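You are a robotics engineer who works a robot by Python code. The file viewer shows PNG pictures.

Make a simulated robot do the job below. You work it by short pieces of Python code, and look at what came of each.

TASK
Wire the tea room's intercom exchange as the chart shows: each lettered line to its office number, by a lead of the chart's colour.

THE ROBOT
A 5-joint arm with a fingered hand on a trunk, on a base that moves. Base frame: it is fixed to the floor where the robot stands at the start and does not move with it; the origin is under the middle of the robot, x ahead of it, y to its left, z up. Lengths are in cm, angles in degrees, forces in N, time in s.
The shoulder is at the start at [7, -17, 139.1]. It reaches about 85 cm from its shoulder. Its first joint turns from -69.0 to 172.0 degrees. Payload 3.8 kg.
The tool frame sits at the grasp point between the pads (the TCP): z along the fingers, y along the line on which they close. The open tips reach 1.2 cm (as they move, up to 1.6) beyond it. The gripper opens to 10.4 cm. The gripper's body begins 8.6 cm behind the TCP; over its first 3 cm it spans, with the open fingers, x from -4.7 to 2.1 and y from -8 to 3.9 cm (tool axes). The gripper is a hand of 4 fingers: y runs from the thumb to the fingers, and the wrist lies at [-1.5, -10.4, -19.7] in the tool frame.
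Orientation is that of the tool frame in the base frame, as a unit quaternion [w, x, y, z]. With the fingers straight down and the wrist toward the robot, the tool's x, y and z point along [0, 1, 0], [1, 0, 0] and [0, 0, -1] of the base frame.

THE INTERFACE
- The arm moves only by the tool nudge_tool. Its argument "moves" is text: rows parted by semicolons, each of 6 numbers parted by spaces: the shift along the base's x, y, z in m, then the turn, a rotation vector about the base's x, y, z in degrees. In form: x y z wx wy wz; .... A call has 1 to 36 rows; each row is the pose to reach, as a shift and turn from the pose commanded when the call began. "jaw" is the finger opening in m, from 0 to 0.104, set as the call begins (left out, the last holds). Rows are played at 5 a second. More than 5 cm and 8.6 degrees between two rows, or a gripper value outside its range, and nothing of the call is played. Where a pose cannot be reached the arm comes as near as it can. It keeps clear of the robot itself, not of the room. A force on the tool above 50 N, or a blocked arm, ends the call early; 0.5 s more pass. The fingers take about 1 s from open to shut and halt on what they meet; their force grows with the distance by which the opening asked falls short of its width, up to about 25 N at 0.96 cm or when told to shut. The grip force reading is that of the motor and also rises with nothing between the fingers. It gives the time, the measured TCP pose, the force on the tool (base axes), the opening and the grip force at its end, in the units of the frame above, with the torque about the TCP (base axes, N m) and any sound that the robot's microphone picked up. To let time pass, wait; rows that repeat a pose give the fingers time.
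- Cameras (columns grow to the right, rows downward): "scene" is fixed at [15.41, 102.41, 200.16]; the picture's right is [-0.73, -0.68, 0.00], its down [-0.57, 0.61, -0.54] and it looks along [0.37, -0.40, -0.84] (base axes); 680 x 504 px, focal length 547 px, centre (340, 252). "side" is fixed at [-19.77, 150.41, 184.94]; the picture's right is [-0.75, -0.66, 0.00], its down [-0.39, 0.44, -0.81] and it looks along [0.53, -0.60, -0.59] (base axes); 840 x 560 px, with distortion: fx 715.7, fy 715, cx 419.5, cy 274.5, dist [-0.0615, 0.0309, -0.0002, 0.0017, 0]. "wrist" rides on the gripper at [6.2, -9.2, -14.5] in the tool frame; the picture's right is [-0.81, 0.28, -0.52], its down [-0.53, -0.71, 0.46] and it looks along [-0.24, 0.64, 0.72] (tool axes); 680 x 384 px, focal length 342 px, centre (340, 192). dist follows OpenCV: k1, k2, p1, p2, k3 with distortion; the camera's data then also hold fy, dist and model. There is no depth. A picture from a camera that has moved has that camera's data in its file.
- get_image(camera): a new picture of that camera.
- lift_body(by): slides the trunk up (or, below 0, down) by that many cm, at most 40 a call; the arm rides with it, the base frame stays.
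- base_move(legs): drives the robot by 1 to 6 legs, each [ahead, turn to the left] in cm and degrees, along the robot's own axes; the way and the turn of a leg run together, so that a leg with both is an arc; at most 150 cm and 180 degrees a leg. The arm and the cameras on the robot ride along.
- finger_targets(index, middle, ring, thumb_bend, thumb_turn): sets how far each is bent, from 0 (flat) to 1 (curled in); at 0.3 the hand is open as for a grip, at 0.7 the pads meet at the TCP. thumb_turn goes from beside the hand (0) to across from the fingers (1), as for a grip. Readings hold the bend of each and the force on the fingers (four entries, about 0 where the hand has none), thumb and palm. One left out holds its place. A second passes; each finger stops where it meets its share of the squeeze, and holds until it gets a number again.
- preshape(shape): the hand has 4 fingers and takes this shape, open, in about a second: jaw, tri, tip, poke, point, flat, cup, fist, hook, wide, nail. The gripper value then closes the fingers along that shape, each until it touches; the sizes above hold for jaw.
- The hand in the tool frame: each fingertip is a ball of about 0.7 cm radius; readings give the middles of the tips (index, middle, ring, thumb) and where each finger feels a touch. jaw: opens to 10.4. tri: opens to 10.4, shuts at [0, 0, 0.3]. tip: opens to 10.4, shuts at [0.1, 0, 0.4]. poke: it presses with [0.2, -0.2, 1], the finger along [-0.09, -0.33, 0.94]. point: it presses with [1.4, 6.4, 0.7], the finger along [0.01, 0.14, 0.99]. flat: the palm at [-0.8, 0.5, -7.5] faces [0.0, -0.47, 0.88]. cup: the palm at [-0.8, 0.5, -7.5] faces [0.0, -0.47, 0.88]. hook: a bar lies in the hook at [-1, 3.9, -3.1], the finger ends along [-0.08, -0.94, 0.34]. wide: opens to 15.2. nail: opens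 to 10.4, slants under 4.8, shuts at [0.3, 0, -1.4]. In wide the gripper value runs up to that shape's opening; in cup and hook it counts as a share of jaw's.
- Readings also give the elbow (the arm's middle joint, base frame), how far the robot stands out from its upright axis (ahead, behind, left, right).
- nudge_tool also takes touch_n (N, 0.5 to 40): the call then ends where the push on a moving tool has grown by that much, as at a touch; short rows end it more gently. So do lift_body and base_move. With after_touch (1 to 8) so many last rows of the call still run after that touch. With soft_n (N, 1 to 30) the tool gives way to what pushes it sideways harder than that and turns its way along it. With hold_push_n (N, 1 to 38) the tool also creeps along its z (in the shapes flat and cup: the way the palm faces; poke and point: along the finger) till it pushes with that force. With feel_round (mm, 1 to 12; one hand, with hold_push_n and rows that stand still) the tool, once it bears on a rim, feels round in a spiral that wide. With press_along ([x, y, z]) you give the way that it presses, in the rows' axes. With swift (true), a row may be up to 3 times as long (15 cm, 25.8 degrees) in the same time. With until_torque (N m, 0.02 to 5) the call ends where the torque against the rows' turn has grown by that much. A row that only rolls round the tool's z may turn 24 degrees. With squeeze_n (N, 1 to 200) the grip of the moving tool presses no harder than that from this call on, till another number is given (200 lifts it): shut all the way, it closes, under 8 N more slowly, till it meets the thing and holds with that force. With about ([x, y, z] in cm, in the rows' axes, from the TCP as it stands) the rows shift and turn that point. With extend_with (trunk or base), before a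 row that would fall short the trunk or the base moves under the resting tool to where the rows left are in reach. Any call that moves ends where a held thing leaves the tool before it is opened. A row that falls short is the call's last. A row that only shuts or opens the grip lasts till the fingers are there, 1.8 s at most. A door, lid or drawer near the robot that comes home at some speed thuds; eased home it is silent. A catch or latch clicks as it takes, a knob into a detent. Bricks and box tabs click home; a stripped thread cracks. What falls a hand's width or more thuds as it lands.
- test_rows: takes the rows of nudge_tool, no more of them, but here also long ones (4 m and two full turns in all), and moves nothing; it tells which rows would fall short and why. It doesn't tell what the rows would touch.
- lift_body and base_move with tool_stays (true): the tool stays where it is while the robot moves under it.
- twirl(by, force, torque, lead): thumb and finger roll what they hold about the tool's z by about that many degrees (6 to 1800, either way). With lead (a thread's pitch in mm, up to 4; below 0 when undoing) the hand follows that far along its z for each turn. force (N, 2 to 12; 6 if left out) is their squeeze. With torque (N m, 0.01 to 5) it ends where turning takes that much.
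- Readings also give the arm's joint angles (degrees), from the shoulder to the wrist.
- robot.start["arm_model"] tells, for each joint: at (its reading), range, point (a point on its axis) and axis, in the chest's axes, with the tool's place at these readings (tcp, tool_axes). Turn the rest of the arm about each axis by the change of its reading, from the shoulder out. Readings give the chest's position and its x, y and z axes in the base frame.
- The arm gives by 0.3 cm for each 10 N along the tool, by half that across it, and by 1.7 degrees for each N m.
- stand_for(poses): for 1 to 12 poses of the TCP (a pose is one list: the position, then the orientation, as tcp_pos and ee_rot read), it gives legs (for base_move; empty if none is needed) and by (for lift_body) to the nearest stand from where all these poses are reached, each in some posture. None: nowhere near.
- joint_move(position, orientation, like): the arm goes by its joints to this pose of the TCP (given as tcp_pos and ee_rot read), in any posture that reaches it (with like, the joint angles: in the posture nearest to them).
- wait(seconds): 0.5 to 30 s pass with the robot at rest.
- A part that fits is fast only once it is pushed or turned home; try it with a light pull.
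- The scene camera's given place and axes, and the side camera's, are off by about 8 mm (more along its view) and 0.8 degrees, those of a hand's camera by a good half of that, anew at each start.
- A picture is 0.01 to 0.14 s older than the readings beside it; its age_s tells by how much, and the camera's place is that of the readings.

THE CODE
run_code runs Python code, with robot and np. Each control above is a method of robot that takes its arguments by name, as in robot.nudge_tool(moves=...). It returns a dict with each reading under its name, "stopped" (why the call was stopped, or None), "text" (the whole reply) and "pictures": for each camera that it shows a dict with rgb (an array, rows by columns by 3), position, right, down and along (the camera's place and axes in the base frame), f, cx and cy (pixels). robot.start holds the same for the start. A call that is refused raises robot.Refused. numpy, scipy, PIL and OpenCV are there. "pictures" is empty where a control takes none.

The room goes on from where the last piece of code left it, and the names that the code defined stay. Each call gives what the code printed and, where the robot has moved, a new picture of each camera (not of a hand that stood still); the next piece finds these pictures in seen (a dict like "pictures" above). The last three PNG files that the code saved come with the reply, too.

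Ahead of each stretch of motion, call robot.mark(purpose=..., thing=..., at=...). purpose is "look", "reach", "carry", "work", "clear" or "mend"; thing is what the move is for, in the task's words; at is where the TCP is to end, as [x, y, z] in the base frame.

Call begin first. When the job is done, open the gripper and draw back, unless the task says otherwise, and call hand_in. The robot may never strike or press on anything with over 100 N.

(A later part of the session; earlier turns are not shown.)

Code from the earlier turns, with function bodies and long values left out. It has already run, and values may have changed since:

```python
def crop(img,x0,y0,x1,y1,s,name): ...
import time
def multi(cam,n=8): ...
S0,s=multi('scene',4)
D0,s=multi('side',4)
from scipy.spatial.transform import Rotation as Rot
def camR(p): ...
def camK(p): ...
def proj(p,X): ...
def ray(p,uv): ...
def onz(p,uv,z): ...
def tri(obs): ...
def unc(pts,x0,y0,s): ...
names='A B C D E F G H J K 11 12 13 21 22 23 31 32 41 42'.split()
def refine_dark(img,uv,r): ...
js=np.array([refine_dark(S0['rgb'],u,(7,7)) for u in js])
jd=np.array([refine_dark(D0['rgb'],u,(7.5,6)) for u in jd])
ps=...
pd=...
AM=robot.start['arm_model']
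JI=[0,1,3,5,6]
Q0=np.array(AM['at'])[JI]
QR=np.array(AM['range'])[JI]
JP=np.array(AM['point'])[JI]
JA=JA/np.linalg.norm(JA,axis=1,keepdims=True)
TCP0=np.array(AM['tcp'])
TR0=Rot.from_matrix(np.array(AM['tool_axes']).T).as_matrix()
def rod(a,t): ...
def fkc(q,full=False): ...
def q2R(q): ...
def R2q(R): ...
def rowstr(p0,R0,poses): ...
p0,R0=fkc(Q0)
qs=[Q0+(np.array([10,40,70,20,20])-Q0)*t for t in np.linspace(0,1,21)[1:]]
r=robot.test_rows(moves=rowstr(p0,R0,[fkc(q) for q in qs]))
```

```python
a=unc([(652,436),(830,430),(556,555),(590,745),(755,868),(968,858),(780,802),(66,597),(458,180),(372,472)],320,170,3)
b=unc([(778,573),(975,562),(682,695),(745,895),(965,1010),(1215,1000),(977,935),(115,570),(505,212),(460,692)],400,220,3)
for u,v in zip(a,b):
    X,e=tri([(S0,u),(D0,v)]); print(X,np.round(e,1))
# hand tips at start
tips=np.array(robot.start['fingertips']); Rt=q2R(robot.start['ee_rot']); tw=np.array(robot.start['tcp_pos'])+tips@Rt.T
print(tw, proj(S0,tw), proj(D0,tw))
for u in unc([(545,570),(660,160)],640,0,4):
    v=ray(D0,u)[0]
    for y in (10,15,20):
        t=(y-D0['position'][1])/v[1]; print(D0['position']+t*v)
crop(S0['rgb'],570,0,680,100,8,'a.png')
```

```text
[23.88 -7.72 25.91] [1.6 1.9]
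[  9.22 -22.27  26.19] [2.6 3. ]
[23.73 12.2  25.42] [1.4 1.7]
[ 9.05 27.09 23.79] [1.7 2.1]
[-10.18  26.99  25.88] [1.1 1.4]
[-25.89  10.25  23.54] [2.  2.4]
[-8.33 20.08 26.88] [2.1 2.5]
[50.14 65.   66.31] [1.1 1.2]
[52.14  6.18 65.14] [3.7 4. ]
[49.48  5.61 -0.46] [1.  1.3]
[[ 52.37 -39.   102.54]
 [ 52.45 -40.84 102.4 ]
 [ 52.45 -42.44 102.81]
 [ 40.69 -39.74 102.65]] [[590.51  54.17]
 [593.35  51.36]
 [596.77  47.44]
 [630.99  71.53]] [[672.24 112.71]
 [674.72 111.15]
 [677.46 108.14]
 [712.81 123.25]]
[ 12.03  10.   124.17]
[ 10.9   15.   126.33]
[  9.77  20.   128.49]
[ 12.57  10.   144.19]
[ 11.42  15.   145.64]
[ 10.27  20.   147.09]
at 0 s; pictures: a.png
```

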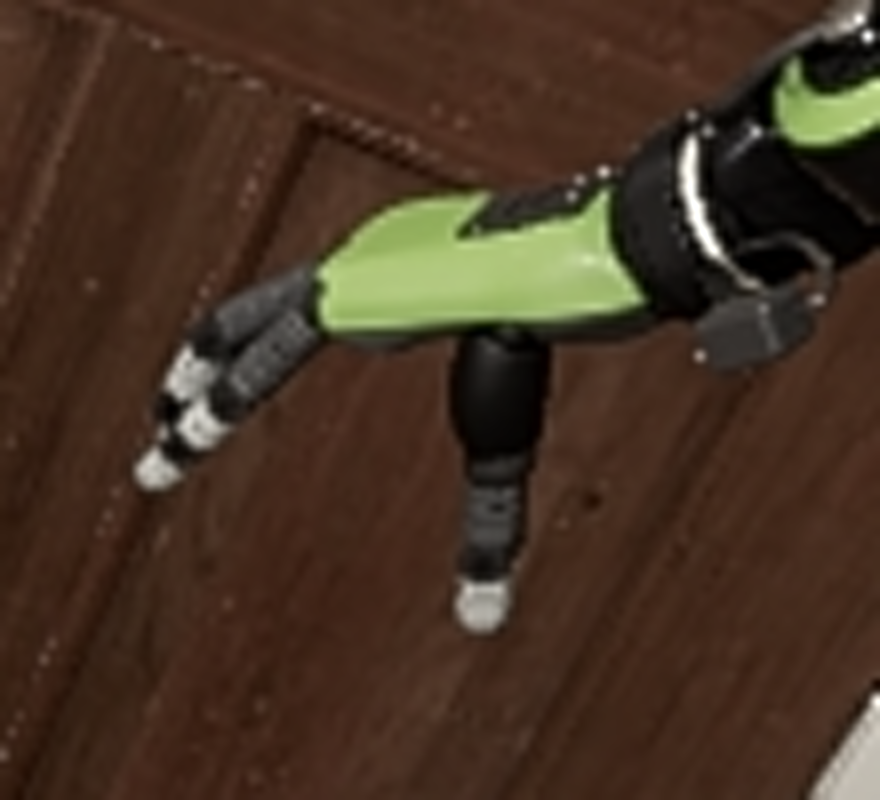

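```python
robot.mark(purpose='reach',thing='plug of the first red lead',at=[54.5,55.4,83.0])
r=robot.preshape(shape='tip'); print(r['text'])
s=robot.get_image(camera='scene')['pictures']['scene']; crop(s['rgb'],570,0,680,100,8,'a.png')
```

```text
time: 0.9
tcp_pos: [46.55, -39.67, 102.84]
ee_rot: [0.0, 0.707, 0.708, 0.0]
contact_force: [0.5, -0.1, -0.1]
moment: [0.01, 0.0, 0.01]
gripper_width: 10.29
grip_force: 0.0
shape: tip
bend: [0.31, 0.9, 0.92, 0.3, 0.97]
finger forces: [0.1, 0.1, 0.1, 0.1, 0.0, 0.1]
fingertips: [[0.21, 5.8, 0.28], [-0.89, -0.42, -4.23], [-2.44, -0.71, -5.03], [-0.06, -5.87, 0.19]]
joint angles: [-53.0, 118.9, 0.0, 108.8, 0.0, -18.8, 118.9]
elbow: [22.06, -46.4, 146.59]
trunk travel left (down, up): [-84.3, 9.7]
robot x, y, heading: [0.12, -0.08, -0.2]
stands out: [53.3, 27.2, 30.9, 54.1]
chest position: [0.02, -0.09, 138.93]
chest axes: [[1.0, 0.0, 0.0], [0.0, 1.0, 0.0003], [0.0, -0.0003, 1.0]]
at 1 s; pictures: scene, wrist, side, a.png
```

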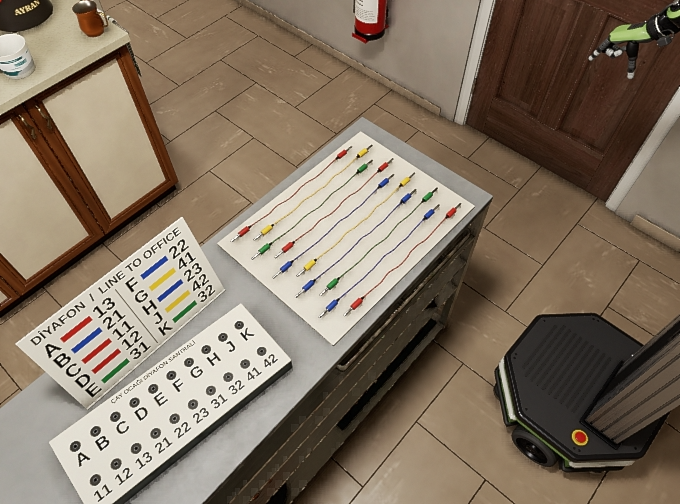

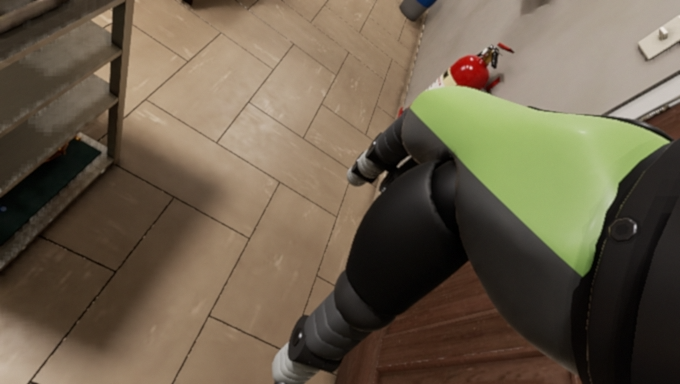

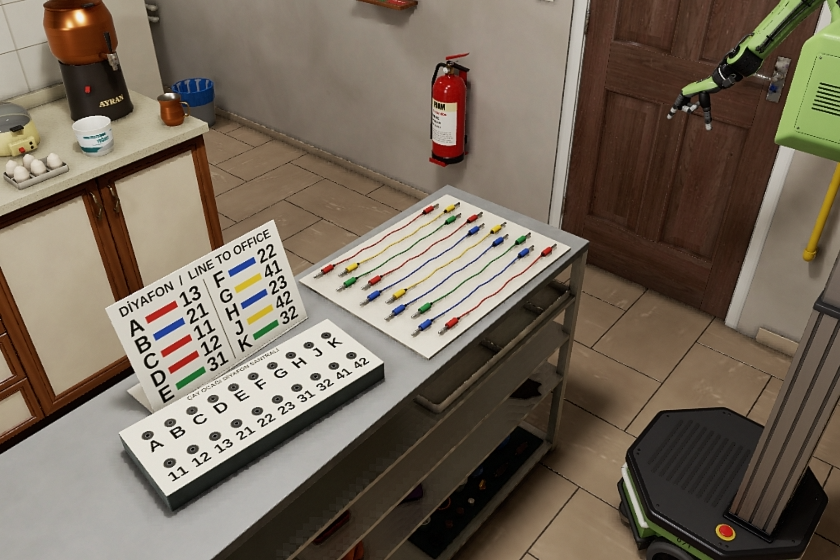

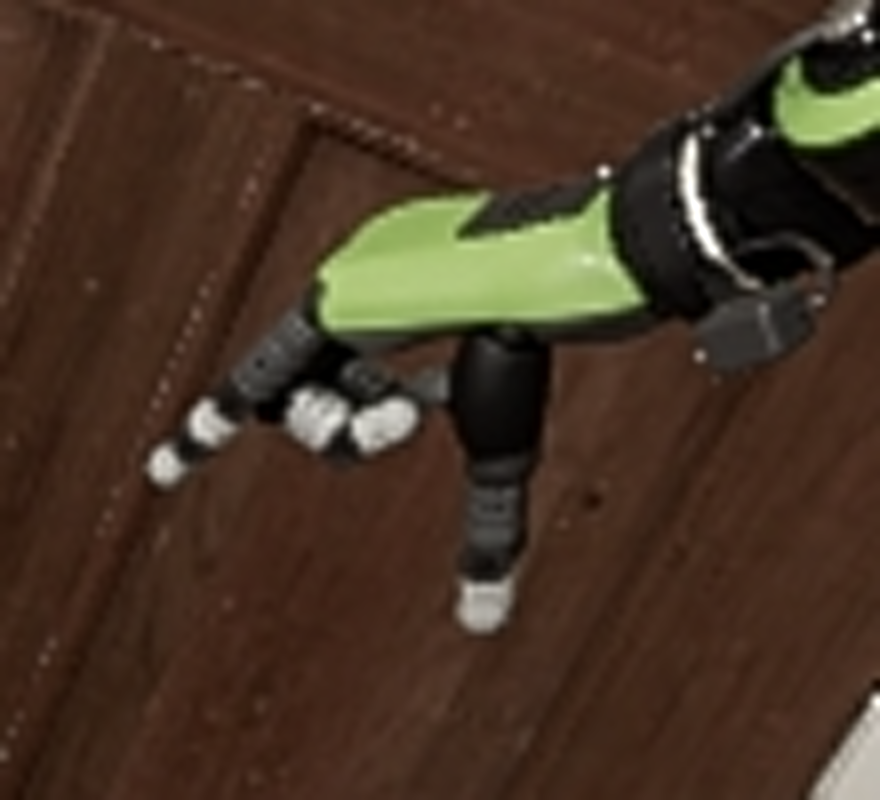

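```python
lib=r'''
import numpy as np, cv2
from scipy.spatial.transform import Rotation as Rot
from scipy.optimize import least_squares, brentq
def Rz(d):
    t=np.radians(d); return np.array([[np.cos(t),-np.sin(t),0],[np.sin(t),np.cos(t),0],[0,0,1]])
SH=np.array([6.99,-16.92,0.0])
pz,RZ0,ptz=fkc([0,0,0,0,0],True)
WT=RZ0.T@(ptz[3]-pz); AT=RZ0.T@np.array([0,0,-1.])
LU=np.hypot(2.97,33.95); LF=np.hypot(2.97,28.35)
def branches(p,R):
    """p,R in chest frame -> list of (residual cm, q)"""
    W=p+R@WT; a=R@AT; w=W-SH
    n0=np.cross(w,a); nn=np.linalg.norm(n0); out=[]
    n0=n0/max(nn,1e-9)
    for s in (1,-1):
        n=s*n0
        for s2 in (1,-1):
            # n = Ry(q1) Rx(q2) (0,-1,0) = (-sin q2 sin q1, -cos q2, sin q2 cos q1)
            q2=s2*np.arccos(np.clip(-n[1],-1,1)); q1=np.arctan2(-n[0]*s2,n[2]*s2)
            R1=rod(np.array([0,-1.,0]),q1)@rod(np.array([-1.,0,0]),q2)
            E=R1@np.array([2.97,0,-33.95]); f=R1.T@(w-E)
            q4=np.arctan2(f[0],-f[2])-np.arctan2(-2.97,28.35)
            al=R1.T@a; q6=np.arctan2(al[0],-al[2])-q4; q6=(q6+np.pi)%(2*np.pi)-np.pi
            R2=R1@rod(np.array([0,-1.,0]),q4+q6); M=R2.T@R@RZ0.T
            q7=-np.arctan2(M[1,0],M[0,0])
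            out.append((np.linalg.norm(f)-LF,np.degrees([q1,q2,q4,q6,q7])))
    return out
def inrange(q,m=3): return np.all(q>=QR[:,0]+m) and np.all(q<=QR[:,1]-m)
def Rgrasp(phi,al,be=0,typ=1):
    a=np.radians(al); d=np.array([typ*np.sin(a),0,np.cos(a)]); g=np.array([-typ*np.cos(a),0,np.sin(a)])
    g=rod(d,np.radians(be))@g
    D=np.array([np.cos(np.radians(phi)),np.sin(np.radians(phi)),0]); G=np.array([0,0,-1.])
    return np.array([D,G,np.cross(D,G)]).T@np.array([d,g,np.cross(d,g)])
def Rins(psi,d):
    """plug direction d (tool) straight down; psi = heading of tool z"""
    d=np.array(d,float); d/=np.linalg.norm(d); z=np.array([0,0,1.]); e=z-d*(z@d); e/=np.linalg.norm(e)
    E=np.array([np.cos(np.radians(psi)),np.sin(np.radians(psi)),0]); G=np.array([0,0,-1.])
    return np.array([E,G,np.cross(E,G)]).T@np.array([e,d,np.cross(e,d)])
def zsols(p,R,b,zs=np.arange(92,148.1,2.0)):
    """base b=(x,y,th): trunk heights and joints that reach the pose"""
    B=Rz(b[2]); Rc=B.T@R; pc=B.T@(np.array(p)-[b[0],b[1],0])
    res=[branches(pc-[0,0,z],Rc) for z in zs]; out=[]
    for k in range(4):
        for i in range(len(zs)-1):
            r0,q0=res[i][k]; r1,q1=res[i+1][k]
            if r0*r1<=0 and abs(r0-r1)<15:
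                z=brentq(lambda z:branches(pc-[0,0,z],Rc)[k][0],zs[i],zs[i+1],xtol=1e-3)
                r,q=branches(pc-[0,0,z],Rc)[k]
                if abs(r)<0.02 and inrange(q): out.append((z,q))
    return out
'''
exec(lib)
print(WT,AT)
for q in ([10,40,70,20,20],Q0,[60,-10,30,-50,-100]):
    p,R=fkc(q); print(q,[(round(r,2),qq) for r,qq in branches(p,R) if abs(r)<0.1])
```

```text
[ -1.5  -10.44 -19.72] [0.  0.6 0.8]
[10, 40, 70, 20, 20] [(np.float64(0.02), array([ 9.97, 40.04, 70.06, 19.98, 20.03]))]
[-53.   118.93 108.76 -18.76 118.93] [(np.float64(-0.02), array([-53.  , 118.96, 108.75, -18.74, 118.95]))]
[60, -10, 30, -50, -100] [(np.float64(-0.02), array([ 60.17,  -9.98,  29.65, -49.84, -99.99]))]
at 1 s; pictures: none, as the robot has not moved
```

```python
import matplotlib; matplotlib.use('Agg')
import matplotlib.pyplot as plt
ZS=np.arange(80,160.1,4.0)
def chart(Rf,zt,angs,name):
    xs=np.arange(0,90,5.); ys=np.arange(-90,60,5.)
    fig,ax=plt.subplots(2,3,figsize=(15,11))
    for a,ph in zip(ax.ravel(),angs):
        Z=np.full((len(xs),len(ys)),np.nan); R=Rf(ph)
        for i,x in enumerate(xs):
            for j,y in enumerate(ys):
                s=zsols([x,y,zt],R,(0,0,0),ZS)
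                s=[(z,q) for z,q in s if fkc(q,True)[2][2][2]+z>90]
                if s: Z[i,j]=max(z for z,q in s)
        m=a.pcolormesh(ys,xs,Z,vmin=85,vmax=150,cmap='turbo'); a.invert_xaxis(); a.set_aspect('equal'); a.set_title(str(ph)); a.grid(alpha=.3)
    fig.colorbar(m,ax=ax,shrink=.6); fig.savefig(name,dpi=80,bbox_inches='tight'); plt.close(fig)
t=time.time()
chart(lambda ph:Rgrasp(ph,47),82.8,[-30,0,30,60,90,120],'a.png'); print(time.time()-t)
```

```text
Traceback (most recent call last):
  File "code10", line 2, in <module>
    import matplotlib; matplotlib.use('Agg')
    ^^^^^^^^^^^^^^^^^
ModuleNotFoundError: No module named 'matplotlib'
at 1 s; pictures: none, as the robot has not moved
```

```python
ZS=np.arange(80,160.1,4.0)
def chart(Rf,zt,angs):
    xs=np.arange(80,5,-10.); ys=np.arange(50,-91,-10.)
    for ph in angs:
        R=Rf(ph); print('angle',ph,'  y:',' '.join('%4d'%y for y in ys))
        for x in xs:
            row=[]
            for y in ys:
                s=zsols([x,y,zt],R,(0,0,0),ZS)
                s=[(z,q) for z,q in s if fkc(q,True)[2][2][2]+z>90]
                row.append('%4d'%max(z for z,q in s) if s else '   .')
            print('   x=%3d      '%x,' '.join(row))
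t=time.time()
chart(lambda ph:Rgrasp(ph,47),82.8,[-30,0,30,60,90,120]); print(time.time()-t)
```

```text
angle -30   y:   50   40   30   20   10    0  -10  -20  -30  -40  -50  -60  -70  -80  -90
   x= 80          .    .    .    .    .    .    .    .    .    .    .    .    .    .    .
   x= 70          .    .    .    .    .    .    .    .    .    .    .    .    .    .    .
   x= 60          .    .    .    .    .    .    .    .    .    .    .    .    .    .    .
   x= 50          .    .    .    .    .    .    .    .    .    .    .    .  114  110    .
   x= 40          .    .    .    .    .    .    .    .    .    .  112  121  125  126  101
   x= 30          .    .    .    .    .    .    .    .    .    .    .    .    .  131    .
   x= 20          .    .    .    .    .    .    .    .    .    .    .    .    .    .    .
   x= 10          .    .    .    .    .    .    .    .    .    .    .    .    .    .    .
angle 0   y:   50   40   30   20   10    0  -10  -20  -30  -40  -50  -60  -70  -80  -90
   x= 80          .    .    .    .    .    .    .    .    .    .    .    .    .    .    .
   x= 70          .    .    .    .    .    .    .    .    .    .    .    .    .    .    .
   x= 60          .    .    .    .    .    .    .    .    .    .    .  124    .    .    .
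   x= 50          .    .    .    .    .    .    .    .    .    .  119  127    .    .    .
   x= 40          .    .    .    .    .    .    .    .    .  111    .    .  120    .    .
   x= 30          .    .    .    .    .    .    .    .    .    .    .    .  141  123    .
   x= 20          .    .    .    .    .    .    .    .    .    .    .    .    .  129    .
   x= 10          .    .    .    .    .    .    .    .    .    .    .    .    .    .    .
angle 30   y:   50   40   30   20   10    0  -10  -20  -30  -40  -50  -60  -70  -80  -90
   x= 80          .    .    .    .    .    .    .    .    .    .    .    .    .    .    .
   x= 70          .    .    .    .    .    .    .    .    .    .   98    .    .    .    .
   x= 60          .    .    .    .    .    .    .    .    .  107    .    .    .    .    .
   x= 50          .    .    .    .    .    .    .    .  120    .  114  113  104    .    .
   x= 40          .    .    .    .    .    .    .    .    .  152  137  127  118    .    .
   x= 30          .    .    .    .    .    .    .    .    .    .  148  138  127  106    .
   x= 20          .    .    .    .    .    .    .    .    .    .  150  142  130    .    .
   x= 10          .    .    .    .    .    .    .    .    .    .    .    .    .    .    .
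angle 60   y:   50   40   30   20   10    0  -10  -20  -30  -40  -50  -60  -70  -80  -90
   x= 80          .    .    .    .    .  112    .    .    .    .    .    .    .    .    .
   x= 70          .    .    .    .    .  127    .    .    .    .    .    .    .    .    .
   x= 60          .    .    .    .    .  130    .    .    .    .    .    .    .    .    .
   x= 50          .    .    .    .    .    .    .    .  107  112  111  102    .    .    .
   x= 40          .    .    .    .    .    .    .    .  121  125  123  117    .    .    .
   x= 30          .    .    .    .  154    .    .  124  132  134  131  125  108    .    .
   x= 20          .    .    .    .    .    .    .  133  139  139  136  129  111    .    .
   x= 10          .    .    .    .    .    .    .    .  142  142  138  129  105    .    .
angle 90   y:   50   40   30   20   10    0  -10  -20  -30  -40  -50  -60  -70  -80  -90
   x= 80          .    .    .    .    .    .    .    .    .    .    .    .    .    .    .
   x= 70          .    .    .    .    .    .    .    .    .    .    .    .    .    .    .
   x= 60          .    .    .    .    .    .    .    .    .    .    .    .    .    .    .
   x= 50          .    .    .    .    .    .    .    .  101  102    .    .    .    .    .
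   x= 40          .    .    .    .    .    .    .  110  117  117  112    .    .    .    .
   x= 30          .    .    .    .    .    .    .  120  125  125  121  110    .    .    .
   x= 20          .    .    .    .    .    .    .    .  130  130  126  116    .    .    .
   x= 10          .    .    .    .    .    .    .    .    .    .  128  117    .    .    .
angle 120   y:   50   40   30   20   10    0  -10  -20  -30  -40  -50  -60  -70  -80  -90
   x= 80          .    .    .    .    .    .    .    .    .    .    .    .    .    .    .
   x= 70          .    .    .    .    .    .    .    .    .    .    .    .    .    .    .
   x= 60          .    .    .    .    .    .    .    .    .    .    .    .    .    .    .
   x= 50          .    .    .    .    .    .    .    .    .    .    .    .    .    .    .
   x= 40          .    .    .    .    .    .    .  100  108  106    .    .    .    .    .
   x= 30          .    .    .    .    .    .   83  115  119  118  112    .    .    .    .
   x= 20          .    .    .    .    .    .    .    .    .    .    .    .    .    .    .
   x= 10          .    .    .    .    .    .    .    .    .    .    .    .    .    .    .
12.196731567382812
at 1 s; pictures: none, as the robot has not moved
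```

```python
ZS=np.arange(84,148.1,2.0)
def scan(p,R,xb=12,th=90,rng=np.arange(10,80,3.)):
    o=[]
    for a in rng:
        for z,q in zsols(p,R,(xb,p[1]-a,th),ZS):
            E=fkc(q,True)[2][2]; Ew=Rz(th)@E+[xb,p[1]-a,z]
            if Ew[2]>90 or Ew[0]<42: o.append('a%d z%.0f %s'%(a,z,np.round(q).astype(int).tolist()))
    return o
for x in (54.5,62.5,70.5,78.5,86.5,90.5):
    print('pick',x,' | '.join(scan([x,57,82.8],Rgrasp(90,47))))
d47=[np.sin(np.radians(47)),0,np.cos(np.radians(47))]; d35=[np.sin(np.radians(35)),0,np.cos(np.radians(35))]
for psi in (0,20,40):
    print('num psi',psi,' | '.join(scan([62.5,100,88.5],Rins(psi,d47),rng=np.arange(10,80,5.))))
    print('let psi',psi,' | '.join(scan([71,100,88.5],Rins(psi,d35),rng=np.arange(10,80,5.))))
    print('hang psi',psi,' | '.join(scan([49,100,66],Rins(psi,d35),rng=np.arange(10,80,5.))))
```

```text
pick 54.5 a40 z114 [-32, 72, 135, -84, 157] | a43 z114 [-21, 60, 131, -85, 141] | a46 z113 [-11, 52, 127, -87, 130]
pick 62.5 a46 z120 [-19, 58, 109, -65, 138] | a49 z120 [-10, 51, 105, -65, 129] | a52 z119 [-2, 47, 101, -66, 121] | a55 z118 [5, 44, 97, -67, 115] | a58 z115 [13, 41, 94, -70, 109]
pick 70.5 a43 z123 [-28, 67, 96, -47, 150] | a46 z125 [-15, 55, 88, -45, 134] | a49 z126 [-6, 49, 81, -44, 125] | a55 z126 [9, 42, 71, -44, 112] | a58 z124 [15, 40, 66, -45, 107] | a61 z122 [22, 39, 63, -46, 103] | a64 z118 [30, 38, 60, -49, 98] | a67 z113 [38, 37, 58, -54, 93]
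pick 78.5 a43 z133 [-6, 49, 57, -20, 125] | a43 z140 [23, 39, 6, 10, 103] | a46 z117 [-57, 103, 83, -31, -163] | a46 z136 [9, 42, 38, -11, 112] | a46 z138 [21, 39, 16, 2, 104] | a67 z114 [64, 39, 9, -25, 77]
pick 86.5 a22 z137 [-6, 49, 10, 27, 125] | a25 z137 [-7, 50, 17, 21, 126] | a28 z136 [-9, 51, 26, 13, 128] | a31 z133 [-15, 55, 39, 3, 133] | a34 z127 [-26, 64, 56, -8, 147] | a37 z121 [-37, 77, 66, -14, 164] | a46 z113 [-58, 104, 65, -13, -163]
pick 90.5 a16 z132 [-15, 55, 8, 35, 134] | a19 z132 [-16, 55, 15, 28, 135] | a22 z132 [-17, 56, 22, 22, 136] | a25 z131 [-20, 59, 31, 15, 139] | a28 z128 [-24, 63, 40, 7, 145] | a31 z125 [-30, 69, 49, 1, 153] | a34 z121 [-37, 77, 55, -3, 163] | a43 z112 [-54, 99, 57, -5, -169] | a46 z110 [-59, 105, 54, -3, -161]
num psi 0 a40 z123 [-25, 68, 121, -70, 29] | a45 z123 [-8, 52, 113, -71, 8] | a50 z121 [5, 45, 106, -73, -4] | a55 z116 [19, 39, 100, -77, -15]
let psi 0 a40 z128 [-50, 96, 100, -37, 74] | a45 z126 [-60, 113, 94, -34, 94] | a70 z101 [78, 32, 31, -62, -41] | a70 z117 [73, 31, 9, -36, -38]
hang psi 0 
num psi 20 a45 z122 [-33, 84, 115, -45, 37] | a45 z132 [-18, 51, 100, -37, 1] | a50 z117 [-44, 111, 111, -43, 66] | a50 z142 [0, 32, 72, -21, -21] | a55 z116 [-51, 126, 103, -38, 82] | a60 z116 [-58, 137, 92, -32, 94]
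let psi 20 a30 z145 [-32, 52, 72, 2, 13] | a35 z138 [-36, 64, 83, -8, 26] | a40 z131 [-40, 79, 90, -13, 41] | a45 z125 [-43, 94, 91, -14, 57] | a50 z120 [-46, 107, 88, -12, 70] | a55 z116 [-49, 118, 81, -6, 81] | a60 z111 [-52, 128, 72, 2, 91] | a65 z106 [-56, 136, 57, 14, 99]
hang psi 20 a40 z97 [-46, 107, 138, -62, 69] | a45 z97 [-52, 127, 130, -57, 91] | a50 z99 [-58, 140, 120, -51, 104] | a50 z124 [0, 19, 76, -30, -24] | a55 z127 [12, 16, 58, -23, -28] | a60 z127 [25, 14, 37, -15, -32] | a75 z110 [58, 13, 13, -23, -40]
num psi 40 a35 z144 [-30, 45, 79, 6, -14] | a40 z137 [-31, 55, 91, -5, -3] | a45 z128 [-32, 72, 101, -14, 13] | a50 z120 [-33, 91, 104, -17, 33] | a55 z113 [-34, 108, 101, -14, 50] | a60 z106 [-35, 122, 93, -7, 63] | a65 z98 [-36, 133, 81, 4, 75]
let psi 40 a10 z148 [-43, 47, 44, 49, -5] | a15 z147 [-43, 50, 52, 41, -1] | a20 z145 [-42, 54, 59, 33, 2] | a25 z143 [-42, 58, 66, 26, 7] | a30 z139 [-42, 65, 72, 20, 13] | a35 z135 [-42, 72, 77, 15, 21] | a40 z131 [-41, 81, 80, 12, 30] | a45 z125 [-41, 91, 82, 11, 40] | a50 z119 [-40, 102, 80, 12, 50] | a55 z111 [-40, 113, 74, 18, 61] | a60 z101 [-39, 125, 62, 30, 73]
hang psi 40 a10 z133 [-46, 24, 68, 28, -28] | a15 z132 [-45, 26, 77, 18, -25] | a20 z129 [-45, 30, 86, 8, -22] | a25 z125 [-44, 35, 97, -3, -17] | a30 z119 [-43, 43, 108, -15, -8] | a35 z111 [-42, 58, 120, -27, 7] | a40 z103 [-41, 81, 127, -35, 29] | a45 z98 [-40, 102, 126, -34, 51] | a50 z94 [-40, 118, 122, -29, 67] | a55 z89 [-39, 130, 114, -22, 79] | a60 z85 [-38, 140, 105, -11, 89]
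at 1 s; pictures: none, as the robot has not moved
```

```python
lib2=r'''
ST={}; LOG=[]; VIEWS=[]
def upd(r,show=True):
    ST.update({k:v for k,v in r.items() if k not in('pictures',)})
    ST['p']=np.array(r['tcp_pos'],float); ST['R']=q2R(r['ee_rot']); ST['q']=np.array(r['joint angles'],float)[JI]
    ST['cp']=np.array(r['chest position'],float); ST['cR']=Rot.from_matrix(np.array(r['chest axes'],float).T).as_matrix()
    ST['b']=np.array(r['robot x, y, heading'],float); ST['F']=np.array(r['contact_force'],float); ST['tips']=np.array(r['fingertips'],float)
    LOG.append({k:v for k,v in r.items() if k!='pictures'})
    if show:
        print('t%.1f p%s q%s b%s z%.2f F%s w%.2f g%.1f'%(r['time'],ST['p'],ST['q'],ST['b'],ST['cp'][2],ST['F'],r['gripper_width'],r['grip_force']), 'STOP: '+str(r['stopped']) if r['stopped'] else '')
        known=('time','tcp_pos','ee_rot','contact_force','moment','gripper_width','grip_force','shape','bend','finger forces','fingertips','joint angles','elbow','trunk travel','robot x','stands out','chest')
        for l in r['text'].split('\n'):
            if not l.startswith(known): print('   >',l)
    return r
def snap(cam,n=3):
    ims=[]
    for i in range(n):
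        p=robot.get_image(camera=cam)['pictures'][cam]; ims.append(p['rgb'].astype(np.float32))
    p=dict(p); p['rgb']=np.clip(np.mean(ims,0)+.5,0,255).astype(np.uint8); p['cam']=cam
    p['tp']=ST['p'].copy(); p['tR']=ST['R'].copy(); p['tips']=ST['tips'].copy()
    return p
def fkw(q,dz=0,dy=0):
    p,R=fkc(q); return ST['cp']+[0,dy,dz]+ST['cR']@p, ST['cR']@R
'''
exec(lib2)
r=robot.base_move(legs=[[17.2,90.2]]); upd(r)
W1=snap('wrist'); VIEWS.append(W1)
print(fkw(ST['q'])[0]-ST['p'])
```

```text
t5.0 p[ 50.26  58.43 102.74] q[-53.1 119.  108.7 -18.7 119. ] b[11.17 11.48 90.8 ] z138.97 F[-0.1 -0.3  0. ] w10.38 g0.0 
[-0.12 -0.13 -0.06]
at 5 s; pictures: scene, wrist, side
```

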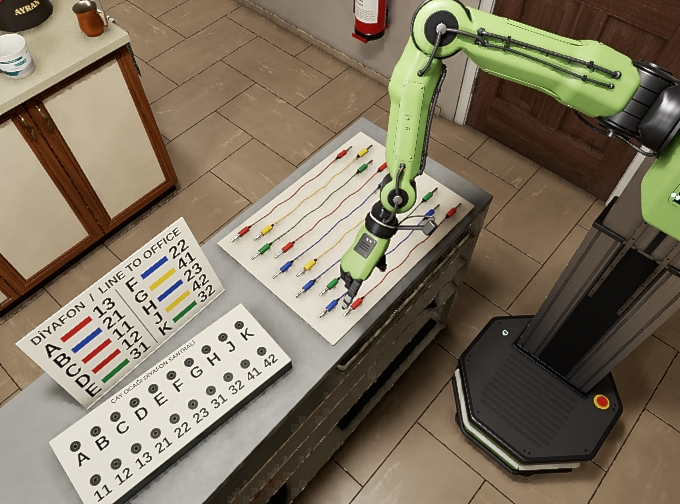

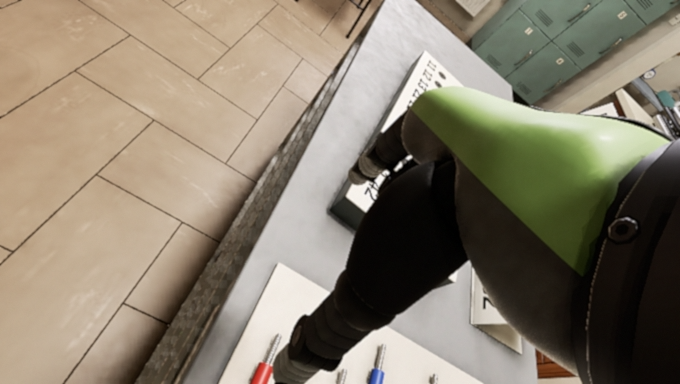

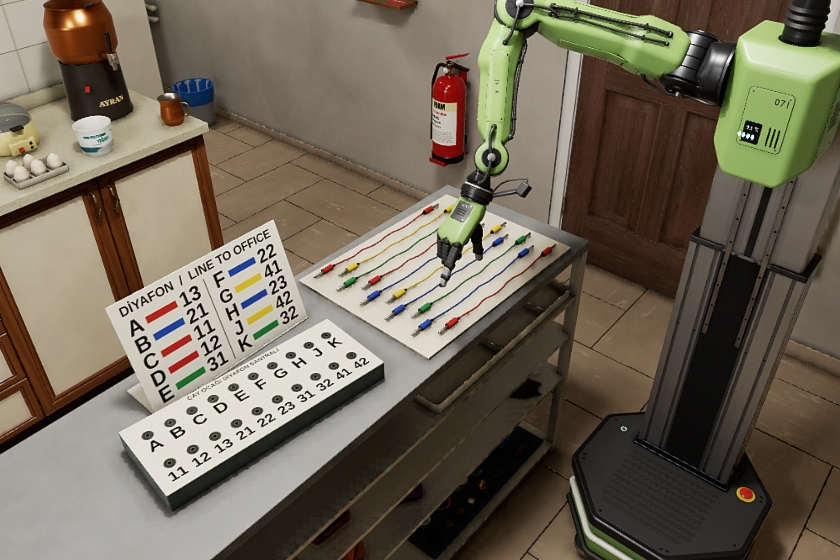

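```python
lib3=r'''
def ang(Ra,Rb): return np.degrees(np.linalg.norm(Rot.from_matrix(Ra@Rb.T).as_rotvec()))
def qpath(qs,dmax=4.2,amax=7.5,ease=True):
    """smooth joint path through the postures qs, sampled to rows"""
    from scipy.interpolate import PchipInterpolator
    qs=np.array(qs,float); L=[0]
    for a,b in zip(qs[:-1],qs[1:]):
        P=[fkc(a+(b-a)*t) for t in np.linspace(0,1,6)]
        L.append(L[-1]+1e-3+sum(max(np.linalg.norm(u[0]-v[0])/dmax,ang(u[1],v[1])/amax,np.abs(b-a).max()/5/9) for u,v in zip(P[:-1],P[1:])))
    f=PchipInterpolator(L,qs); s=np.linspace(0,L[-1],int(max(40,L[-1]*8))); Q=f(s); P=[fkc(q) for q in Q]
    c=np.r_[0,np.cumsum([1e-6+max(np.linalg.norm(P[i][0]-P[i+1][0])/dmax,ang(P[i][1],P[i+1][1])/amax,np.abs(Q[i]-Q[i+1]).max()/9) for i in range(len(Q)-1)])]
    T=c[-1]
    if ease and T>2.5:
        n=int(np.ceil(T+1)); w=np.ones(n); w[0]=w[-1]=.5
    else:
        n=max(1,int(np.ceil(T))); w=np.ones(n)
    u=np.cumsum(w)/w.sum()*T
    return [f(np.interp(x,c,s)) for x in u]
def qrows(Q):
    p0,R0=fkw(ST['q']); return rowstr(p0,R0,[fkw(q) for q in Q])
def show(Q,every=1):
    for q in Q[::every]+[Q[-1]]:
        p,R=fkw(q); E=ST['cp']+ST['cR']@fkc(q,True)[2][2]; print(q,'tcp',p,'z',R[:,2],'elb',E)
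def play(Q,**kw):
    Q=list(Q)
    while Q:
        part,Q=Q[:36],Q[36:]
        r=upd(robot.nudge_tool(moves=qrows(part),**kw))
        if r['stopped']: break
    return r
'''
exec(lib3)
CT=np.array([0.08,0,0.4])
R=Rgrasp(90,47); sol=zsols(np.array([54.5,55.4,82.8])-R@CT,R,ST['b'],ZS); print(sol)
Q=qpath([ST['q'],sol[0][1]]); show(Q,2); print(len(Q))
print(robot.test_rows(moves=qrows(Q))['text'])
```

```text
[(115.0770785866843, array([-22.34,  61.11, 128.32, -82.42, 143.19]))]
[-52.06 117.03 109.37 -20.86 119.82] tcp [ 50.64  58.45 103.02] z [-0.01  0.03 -1.  ] elb [ 58.02  32.79 146.13]
[-47.85 109.12 112.05 -29.57 123.13] tcp [ 52.49  58.8  104.28] z [-0.05  0.15 -0.99] elb [ 59.9   29.06 144.25]
[-43.6  101.13 114.76 -38.37 126.47] tcp [ 54.05  58.75 105.37] z [-0.07  0.27 -0.96] elb [ 61.19  25.51 141.68]
[-39.29  93.02 117.51 -47.3  129.86] tcp [ 55.23  58.34 106.22] z [-0.07  0.39 -0.92] elb [ 61.82  22.27 138.49]
[-34.91  84.77 120.3  -56.38 133.3 ] tcp [ 55.92  57.62 106.8 ] z [-0.07  0.49 -0.87] elb [ 61.76  19.51 134.75]
[-30.44  76.36 123.15 -65.63 136.82] tcp [ 56.03  56.68 107.08] z [-0.05  0.57 -0.82] elb [ 60.98  17.33 130.58]
[-25.86  67.74 126.07 -75.12 140.42] tcp [ 55.45  55.6  107.08] z [-0.02  0.64 -0.77] elb [ 59.42  15.87 126.12]
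[-22.34  61.11 128.32 -82.42 143.19] tcp [ 54.5   54.74 106.95] z [ 0.    0.68 -0.73] elb [ 57.74  15.3  122.68]
[-22.34  61.11 128.32 -82.42 143.19] tcp [ 54.5   54.74 106.95] z [ 0.    0.68 -0.73] elb [ 57.74  15.3  122.68]
15
every row is in reach
fingertips at the last pose, as now bent (base frame): [[60.3, 55.0, 107.0], [54.1, 50.9, 109.9], [53.8, 49.2, 109.4], [48.5, 54.9, 106.9]]
at 5 s; pictures: scene, wrist, side
```

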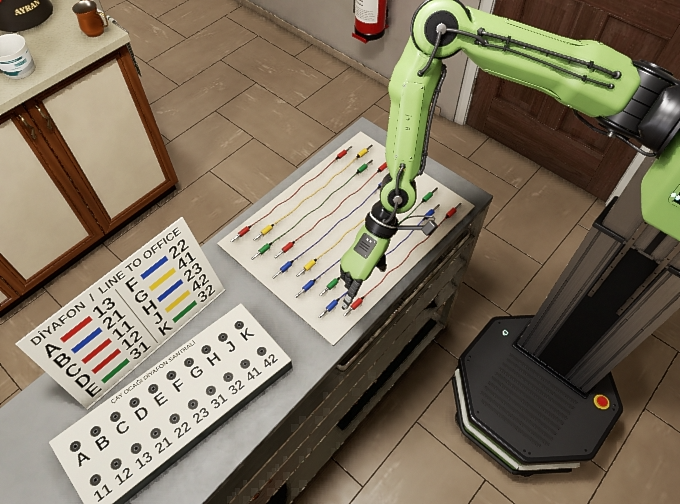

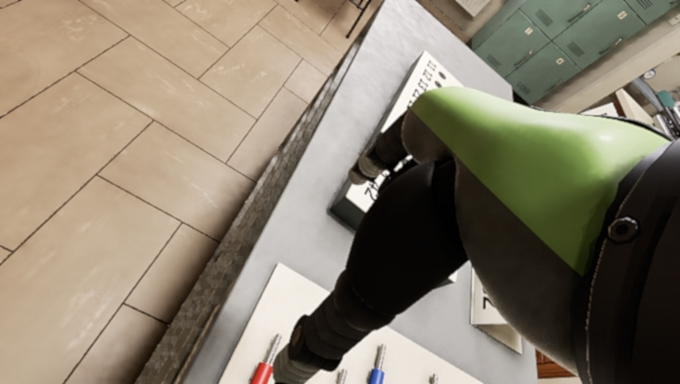

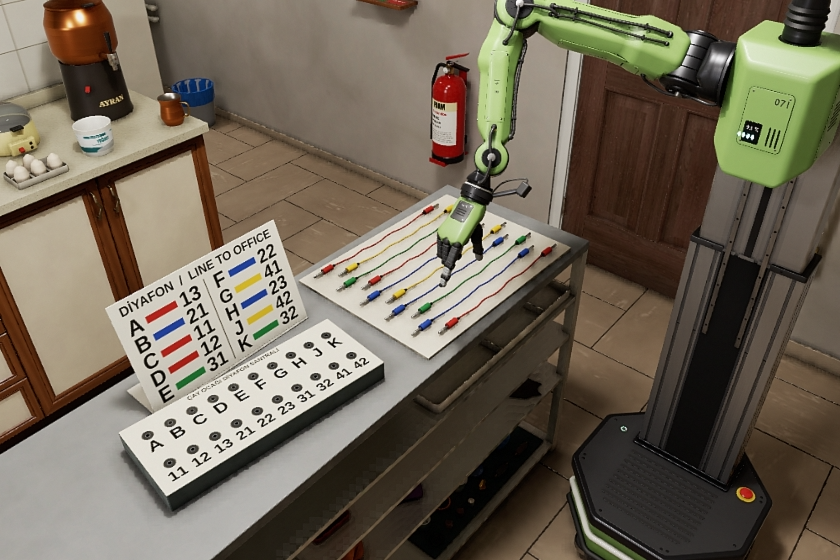

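```python
robot.mark(purpose='reach',thing='plug of the first red lead',at=[54.5,55.1,83.0])
r=play(Q,jaw=0.028); print(ST['tips'], fkw(ST['q'])[0]-ST['p'])
W2=snap('wrist'); VIEWS.append(W2); S2=snap('scene'); D2=snap('side')
r=upd(robot.lift_body(by=-16)); print(ST['tips'])
W3=snap('wrist'); VIEWS.append(W3); S3=snap('scene'); D3=snap('side')
crop(W2['rgb'],0,0,680,384,2,'a.png'); crop(W3['rgb'],0,0,680,384,2,'b.png')
```

```text
t8.5 p[ 54.6   54.72 107.09] q[-22.4  61.3 128.5 -82.4 143.4] b[11.17 11.48 90.8 ] z138.97 F[-1.   0.6 -0.7] w2.83 g0.0 
   > joints allow a turn about the tool's z of: [0.0, 0.0]
[[-0.02  2.1   0.33]
 [-0.88 -0.35 -4.69]
 [-2.52 -0.7  -5.53]
 [-0.02 -2.26  0.29]] [-0.15  0.03 -0.02]
t10.8 p[54.49 54.77 91.04] q[-22.2  60.7 128.2 -82.3 142.8] b[11.17 11.48 90.8 ] z123.36 F[-0.5  0.3 -1. ] w2.83 g0.0 
[[-0.02  2.1   0.33]
 [-0.88 -0.35 -4.69]
 [-2.52 -0.7  -5.53]
 [-0.02 -2.26  0.29]]
at 11 s; pictures: scene, wrist, side, a.png, b.png
```

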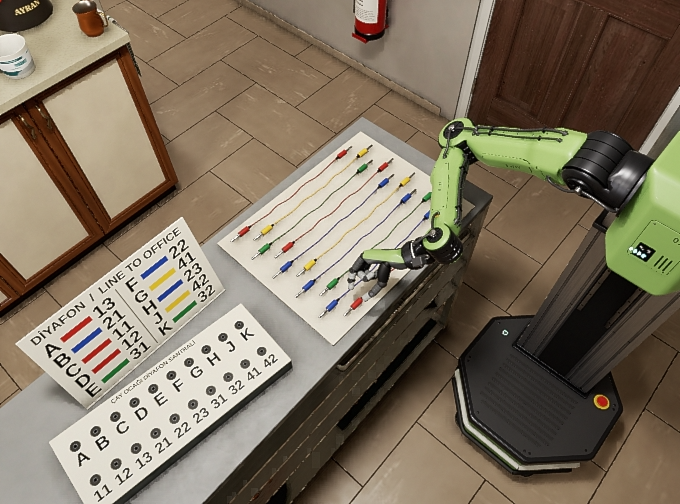

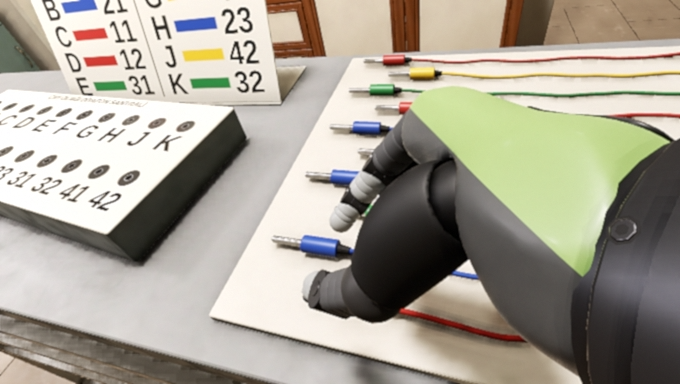

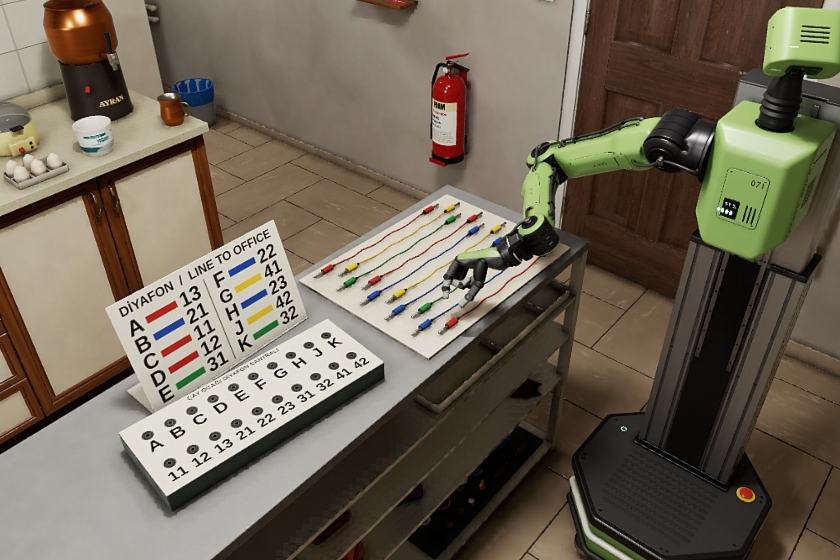

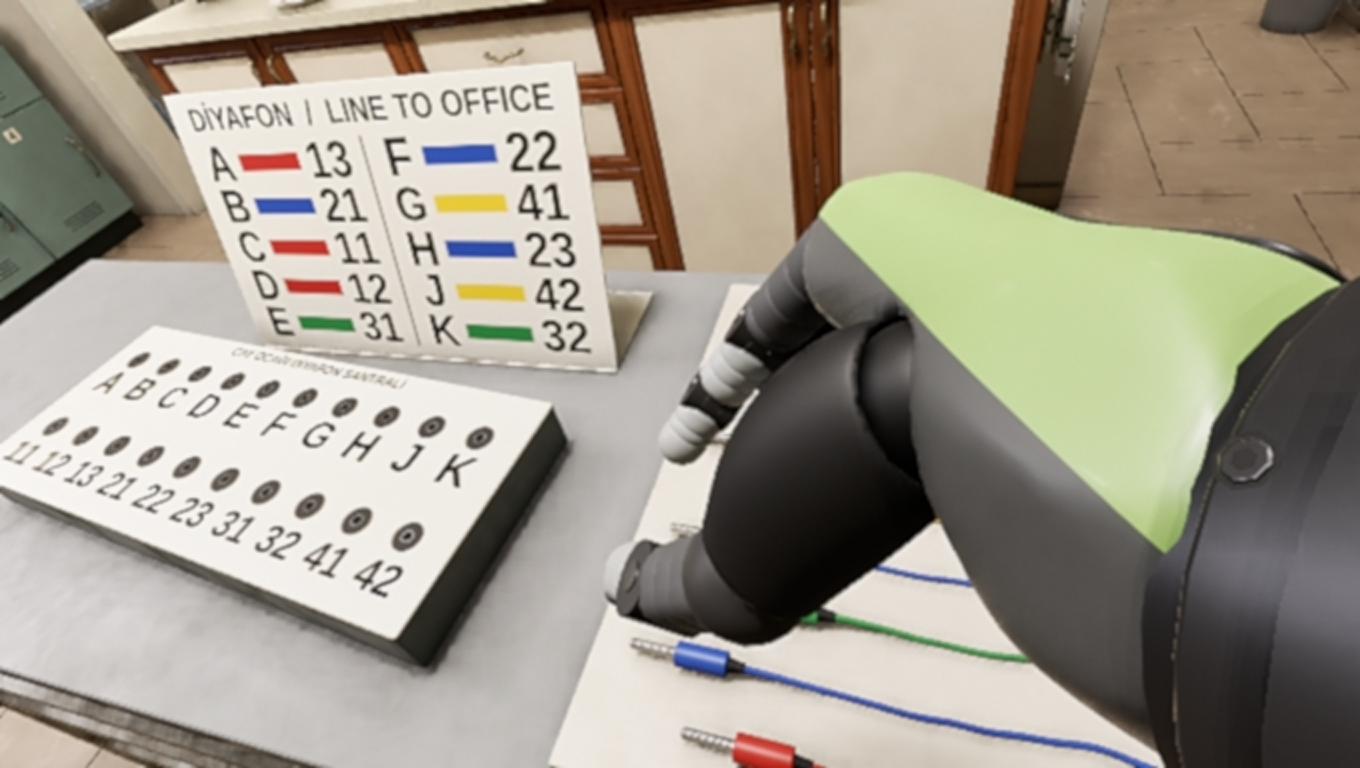

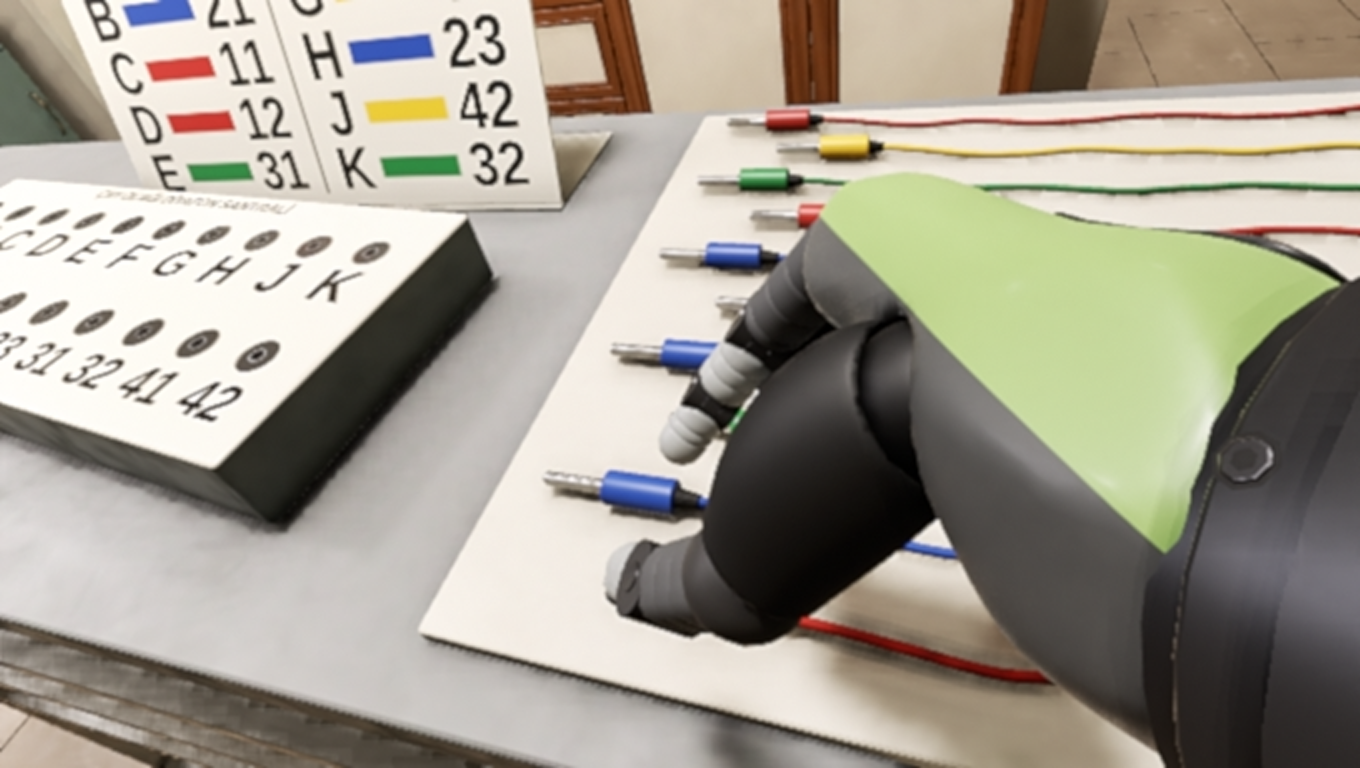

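```python
def colmask(img,col):
    f=img.astype(np.float32); r,g,b=f[...,0],f[...,1],f[...,2]
    if col=='red': s=(r-np.maximum(g,b))/(r+15)
    if col=='blue': s=(b-np.maximum(r,g*0.9))/(b+15)*1.3
    if col=='green': s=(g-np.maximum(r,b))/(g+15)*1.5
    if col=='yellow': s=(np.minimum(r,g)-b)/(g+15)*(g>0.62*r)*(g<1.1*r)
    return np.clip((s-0.2)/0.25,0,1)
def blob(img,uv,col,rad,k=3):
    m=colmask(img,col); o=cv2.morphologyEx((m>0.4).astype(np.uint8),cv2.MORPH_OPEN,np.ones((k,k),np.uint8))
    n,l,st,c=cv2.connectedComponentsWithStats(o)
    if n<2: return None
    d=np.linalg.norm(c[1:]-uv,axis=1); i=d.argmin()+1
    if d[i-1]>rad: return None
    w=m*cv2.dilate((l==i).astype(np.uint8),np.ones((3,3),np.uint8)); yy,xx=np.nonzero(w)
    return np.array([(w[yy,xx]*xx).sum(),(w[yy,xx]*yy).sum()])/w.sum()
def darkblob(img,uv,thr=170):
    g=img.astype(np.float32).mean(2); m=(g<thr).astype(np.uint8)
    n,l,st,c=cv2.connectedComponentsWithStats(m,connectivity=4)
    i=l[int(round(uv[1])),int(round(uv[0]))]
    if i==0: return None
    mm=(l==i).astype(np.uint8); cs,_=cv2.findContours(mm,cv2.RETR_EXTERNAL,cv2.CHAIN_APPROX_NONE); cv2.drawContours(mm,cs,-1,1,-1)
    w=np.maximum(cv2.erode(mm,np.ones((3,3),np.uint8)),np.clip((235-g)/130,0,1)*cv2.dilate(mm,np.ones((3,3),np.uint8))); yy,xx=np.nonzero(w)
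    return np.array([(w[yy,xx]*xx).sum(),(w[yy,xx]*yy).sum()])/w.sum(), st[i,4]
COLS=['red','yellow','green','red','blue','yellow','blue','green','blue','red']
S0['cam']='scene';D0['cam']='side'
OBS=[]  # (view,name,uv,sigma)
for n,a,b in zip(names,js,jd): OBS+= [(S0,n,a,.3),(D0,n,b,.3)]
for i,(a,b) in enumerate(zip(ps,pd)):
    OBS+=[(S0,'p%d'%i,blob(S0['rgb'],a,COLS[i%10],3),.5),(D0,'p%d'%i,blob(D0['rgb'],b,COLS[i%10],3),.5)]
w2=unc([(138,360),(168,366),(199,373),(232,381),(267,389),(304,397),(344,406),(386,416),(431,426),(479,437),(55,426),(85,435),(117,445),(151,455),(187,466),(225,478),(266,491),(310,505),(357,520),(407,536)],0,0,2)
for n,u in zip(names,w2):
    c,a=darkblob(W2['rgb'],u); OBS.append((W2,n,c,.4)); print(n,c-u,a,end='; ')
w3=unc([(54,215),(89,220),(126,224),(167,229),(212,235),(261,240),(314,246),(372,253),(48,312),(93,321),(143,332),(197,343),(258,355)],0,0,2)
for n,u in zip(names[2:10]+names[15:],w3):
    c,a=darkblob(W3['rgb'],u); OBS.append((W3,n,c,.4)); print(n,c-u,a,end='; ')
for v,i,u in [(W2,8,(701,658)),(W2,9,(764,752)),(W3,0,(788,120)),(W3,1,(844,147)),(W3,2,(763,179)),(W3,4,(733,255)),(W3,8,(638,492))]:
    u=unc([u],0,0,2)[0]; c=blob(v['rgb'],u,COLS[i],4,5); print(i,c-u); OBS.append((v,'p%d'%i,c,.8))
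crop(W1['rgb'],200,30,540,384,3,'a.png')
crop(S2['rgb'],350,170,450,270,8,'b.png'); crop(D2['rgb'],440,160,560,280,7,'c.png')
```

```text
A [ 0.21 -0.2 ] 43; B [0.02 0.23] 47; C [0.18 0.3 ] 58; D [0.26 0.08] 61; E [0.28 0.12] 69; F [0.36 0.38] 76; G [0.1 0.5] 85; H [0.19 0.25] 94; J [0.19 0.36] 106; K [0.19 0.4 ] 118; 11 [ 0.12 -0.02] 54; 12 [0.07 0.21] 61; 13 [-0.15  0.18] 71; 21 [-0.3   0.44] 80; 22 [-0.29  0.48] 89; 23 [-0.25  0.55] 102; 31 [-0.28  0.43] 111; 32 [-0.37  0.34] 125; 41 [-0.31  0.23] 143; 42 [0.1 0.2] 166; C [-0.57  0.82] 44; D [-0.11  0.32] 50; E [0.69 0.44] 65; F [0.69 0.37] 70; G [ 0.39 -0.05] 81; H [0.16 0.08] 93; J [-0.29  0.12] 107; K [-0.7  -0.25] 128; 23 [0.25 0.11] 105; 31 [0.28 0.37] 124; 32 [ 0.03 -0.02] 147; 41 [0.16 0.14] 173; 42 [-0.4  0.4] 206; 8 [0.31 0.35]
9 [-0.69  0.49]
0 [0.16 0.6 ]
1 [0.82 0.62]
2 [0.55 1.73]
4 [0.02 0.45]
8 [ 0.16 -0.38]
at 11 s; pictures: a.png, b.png, c.png
```

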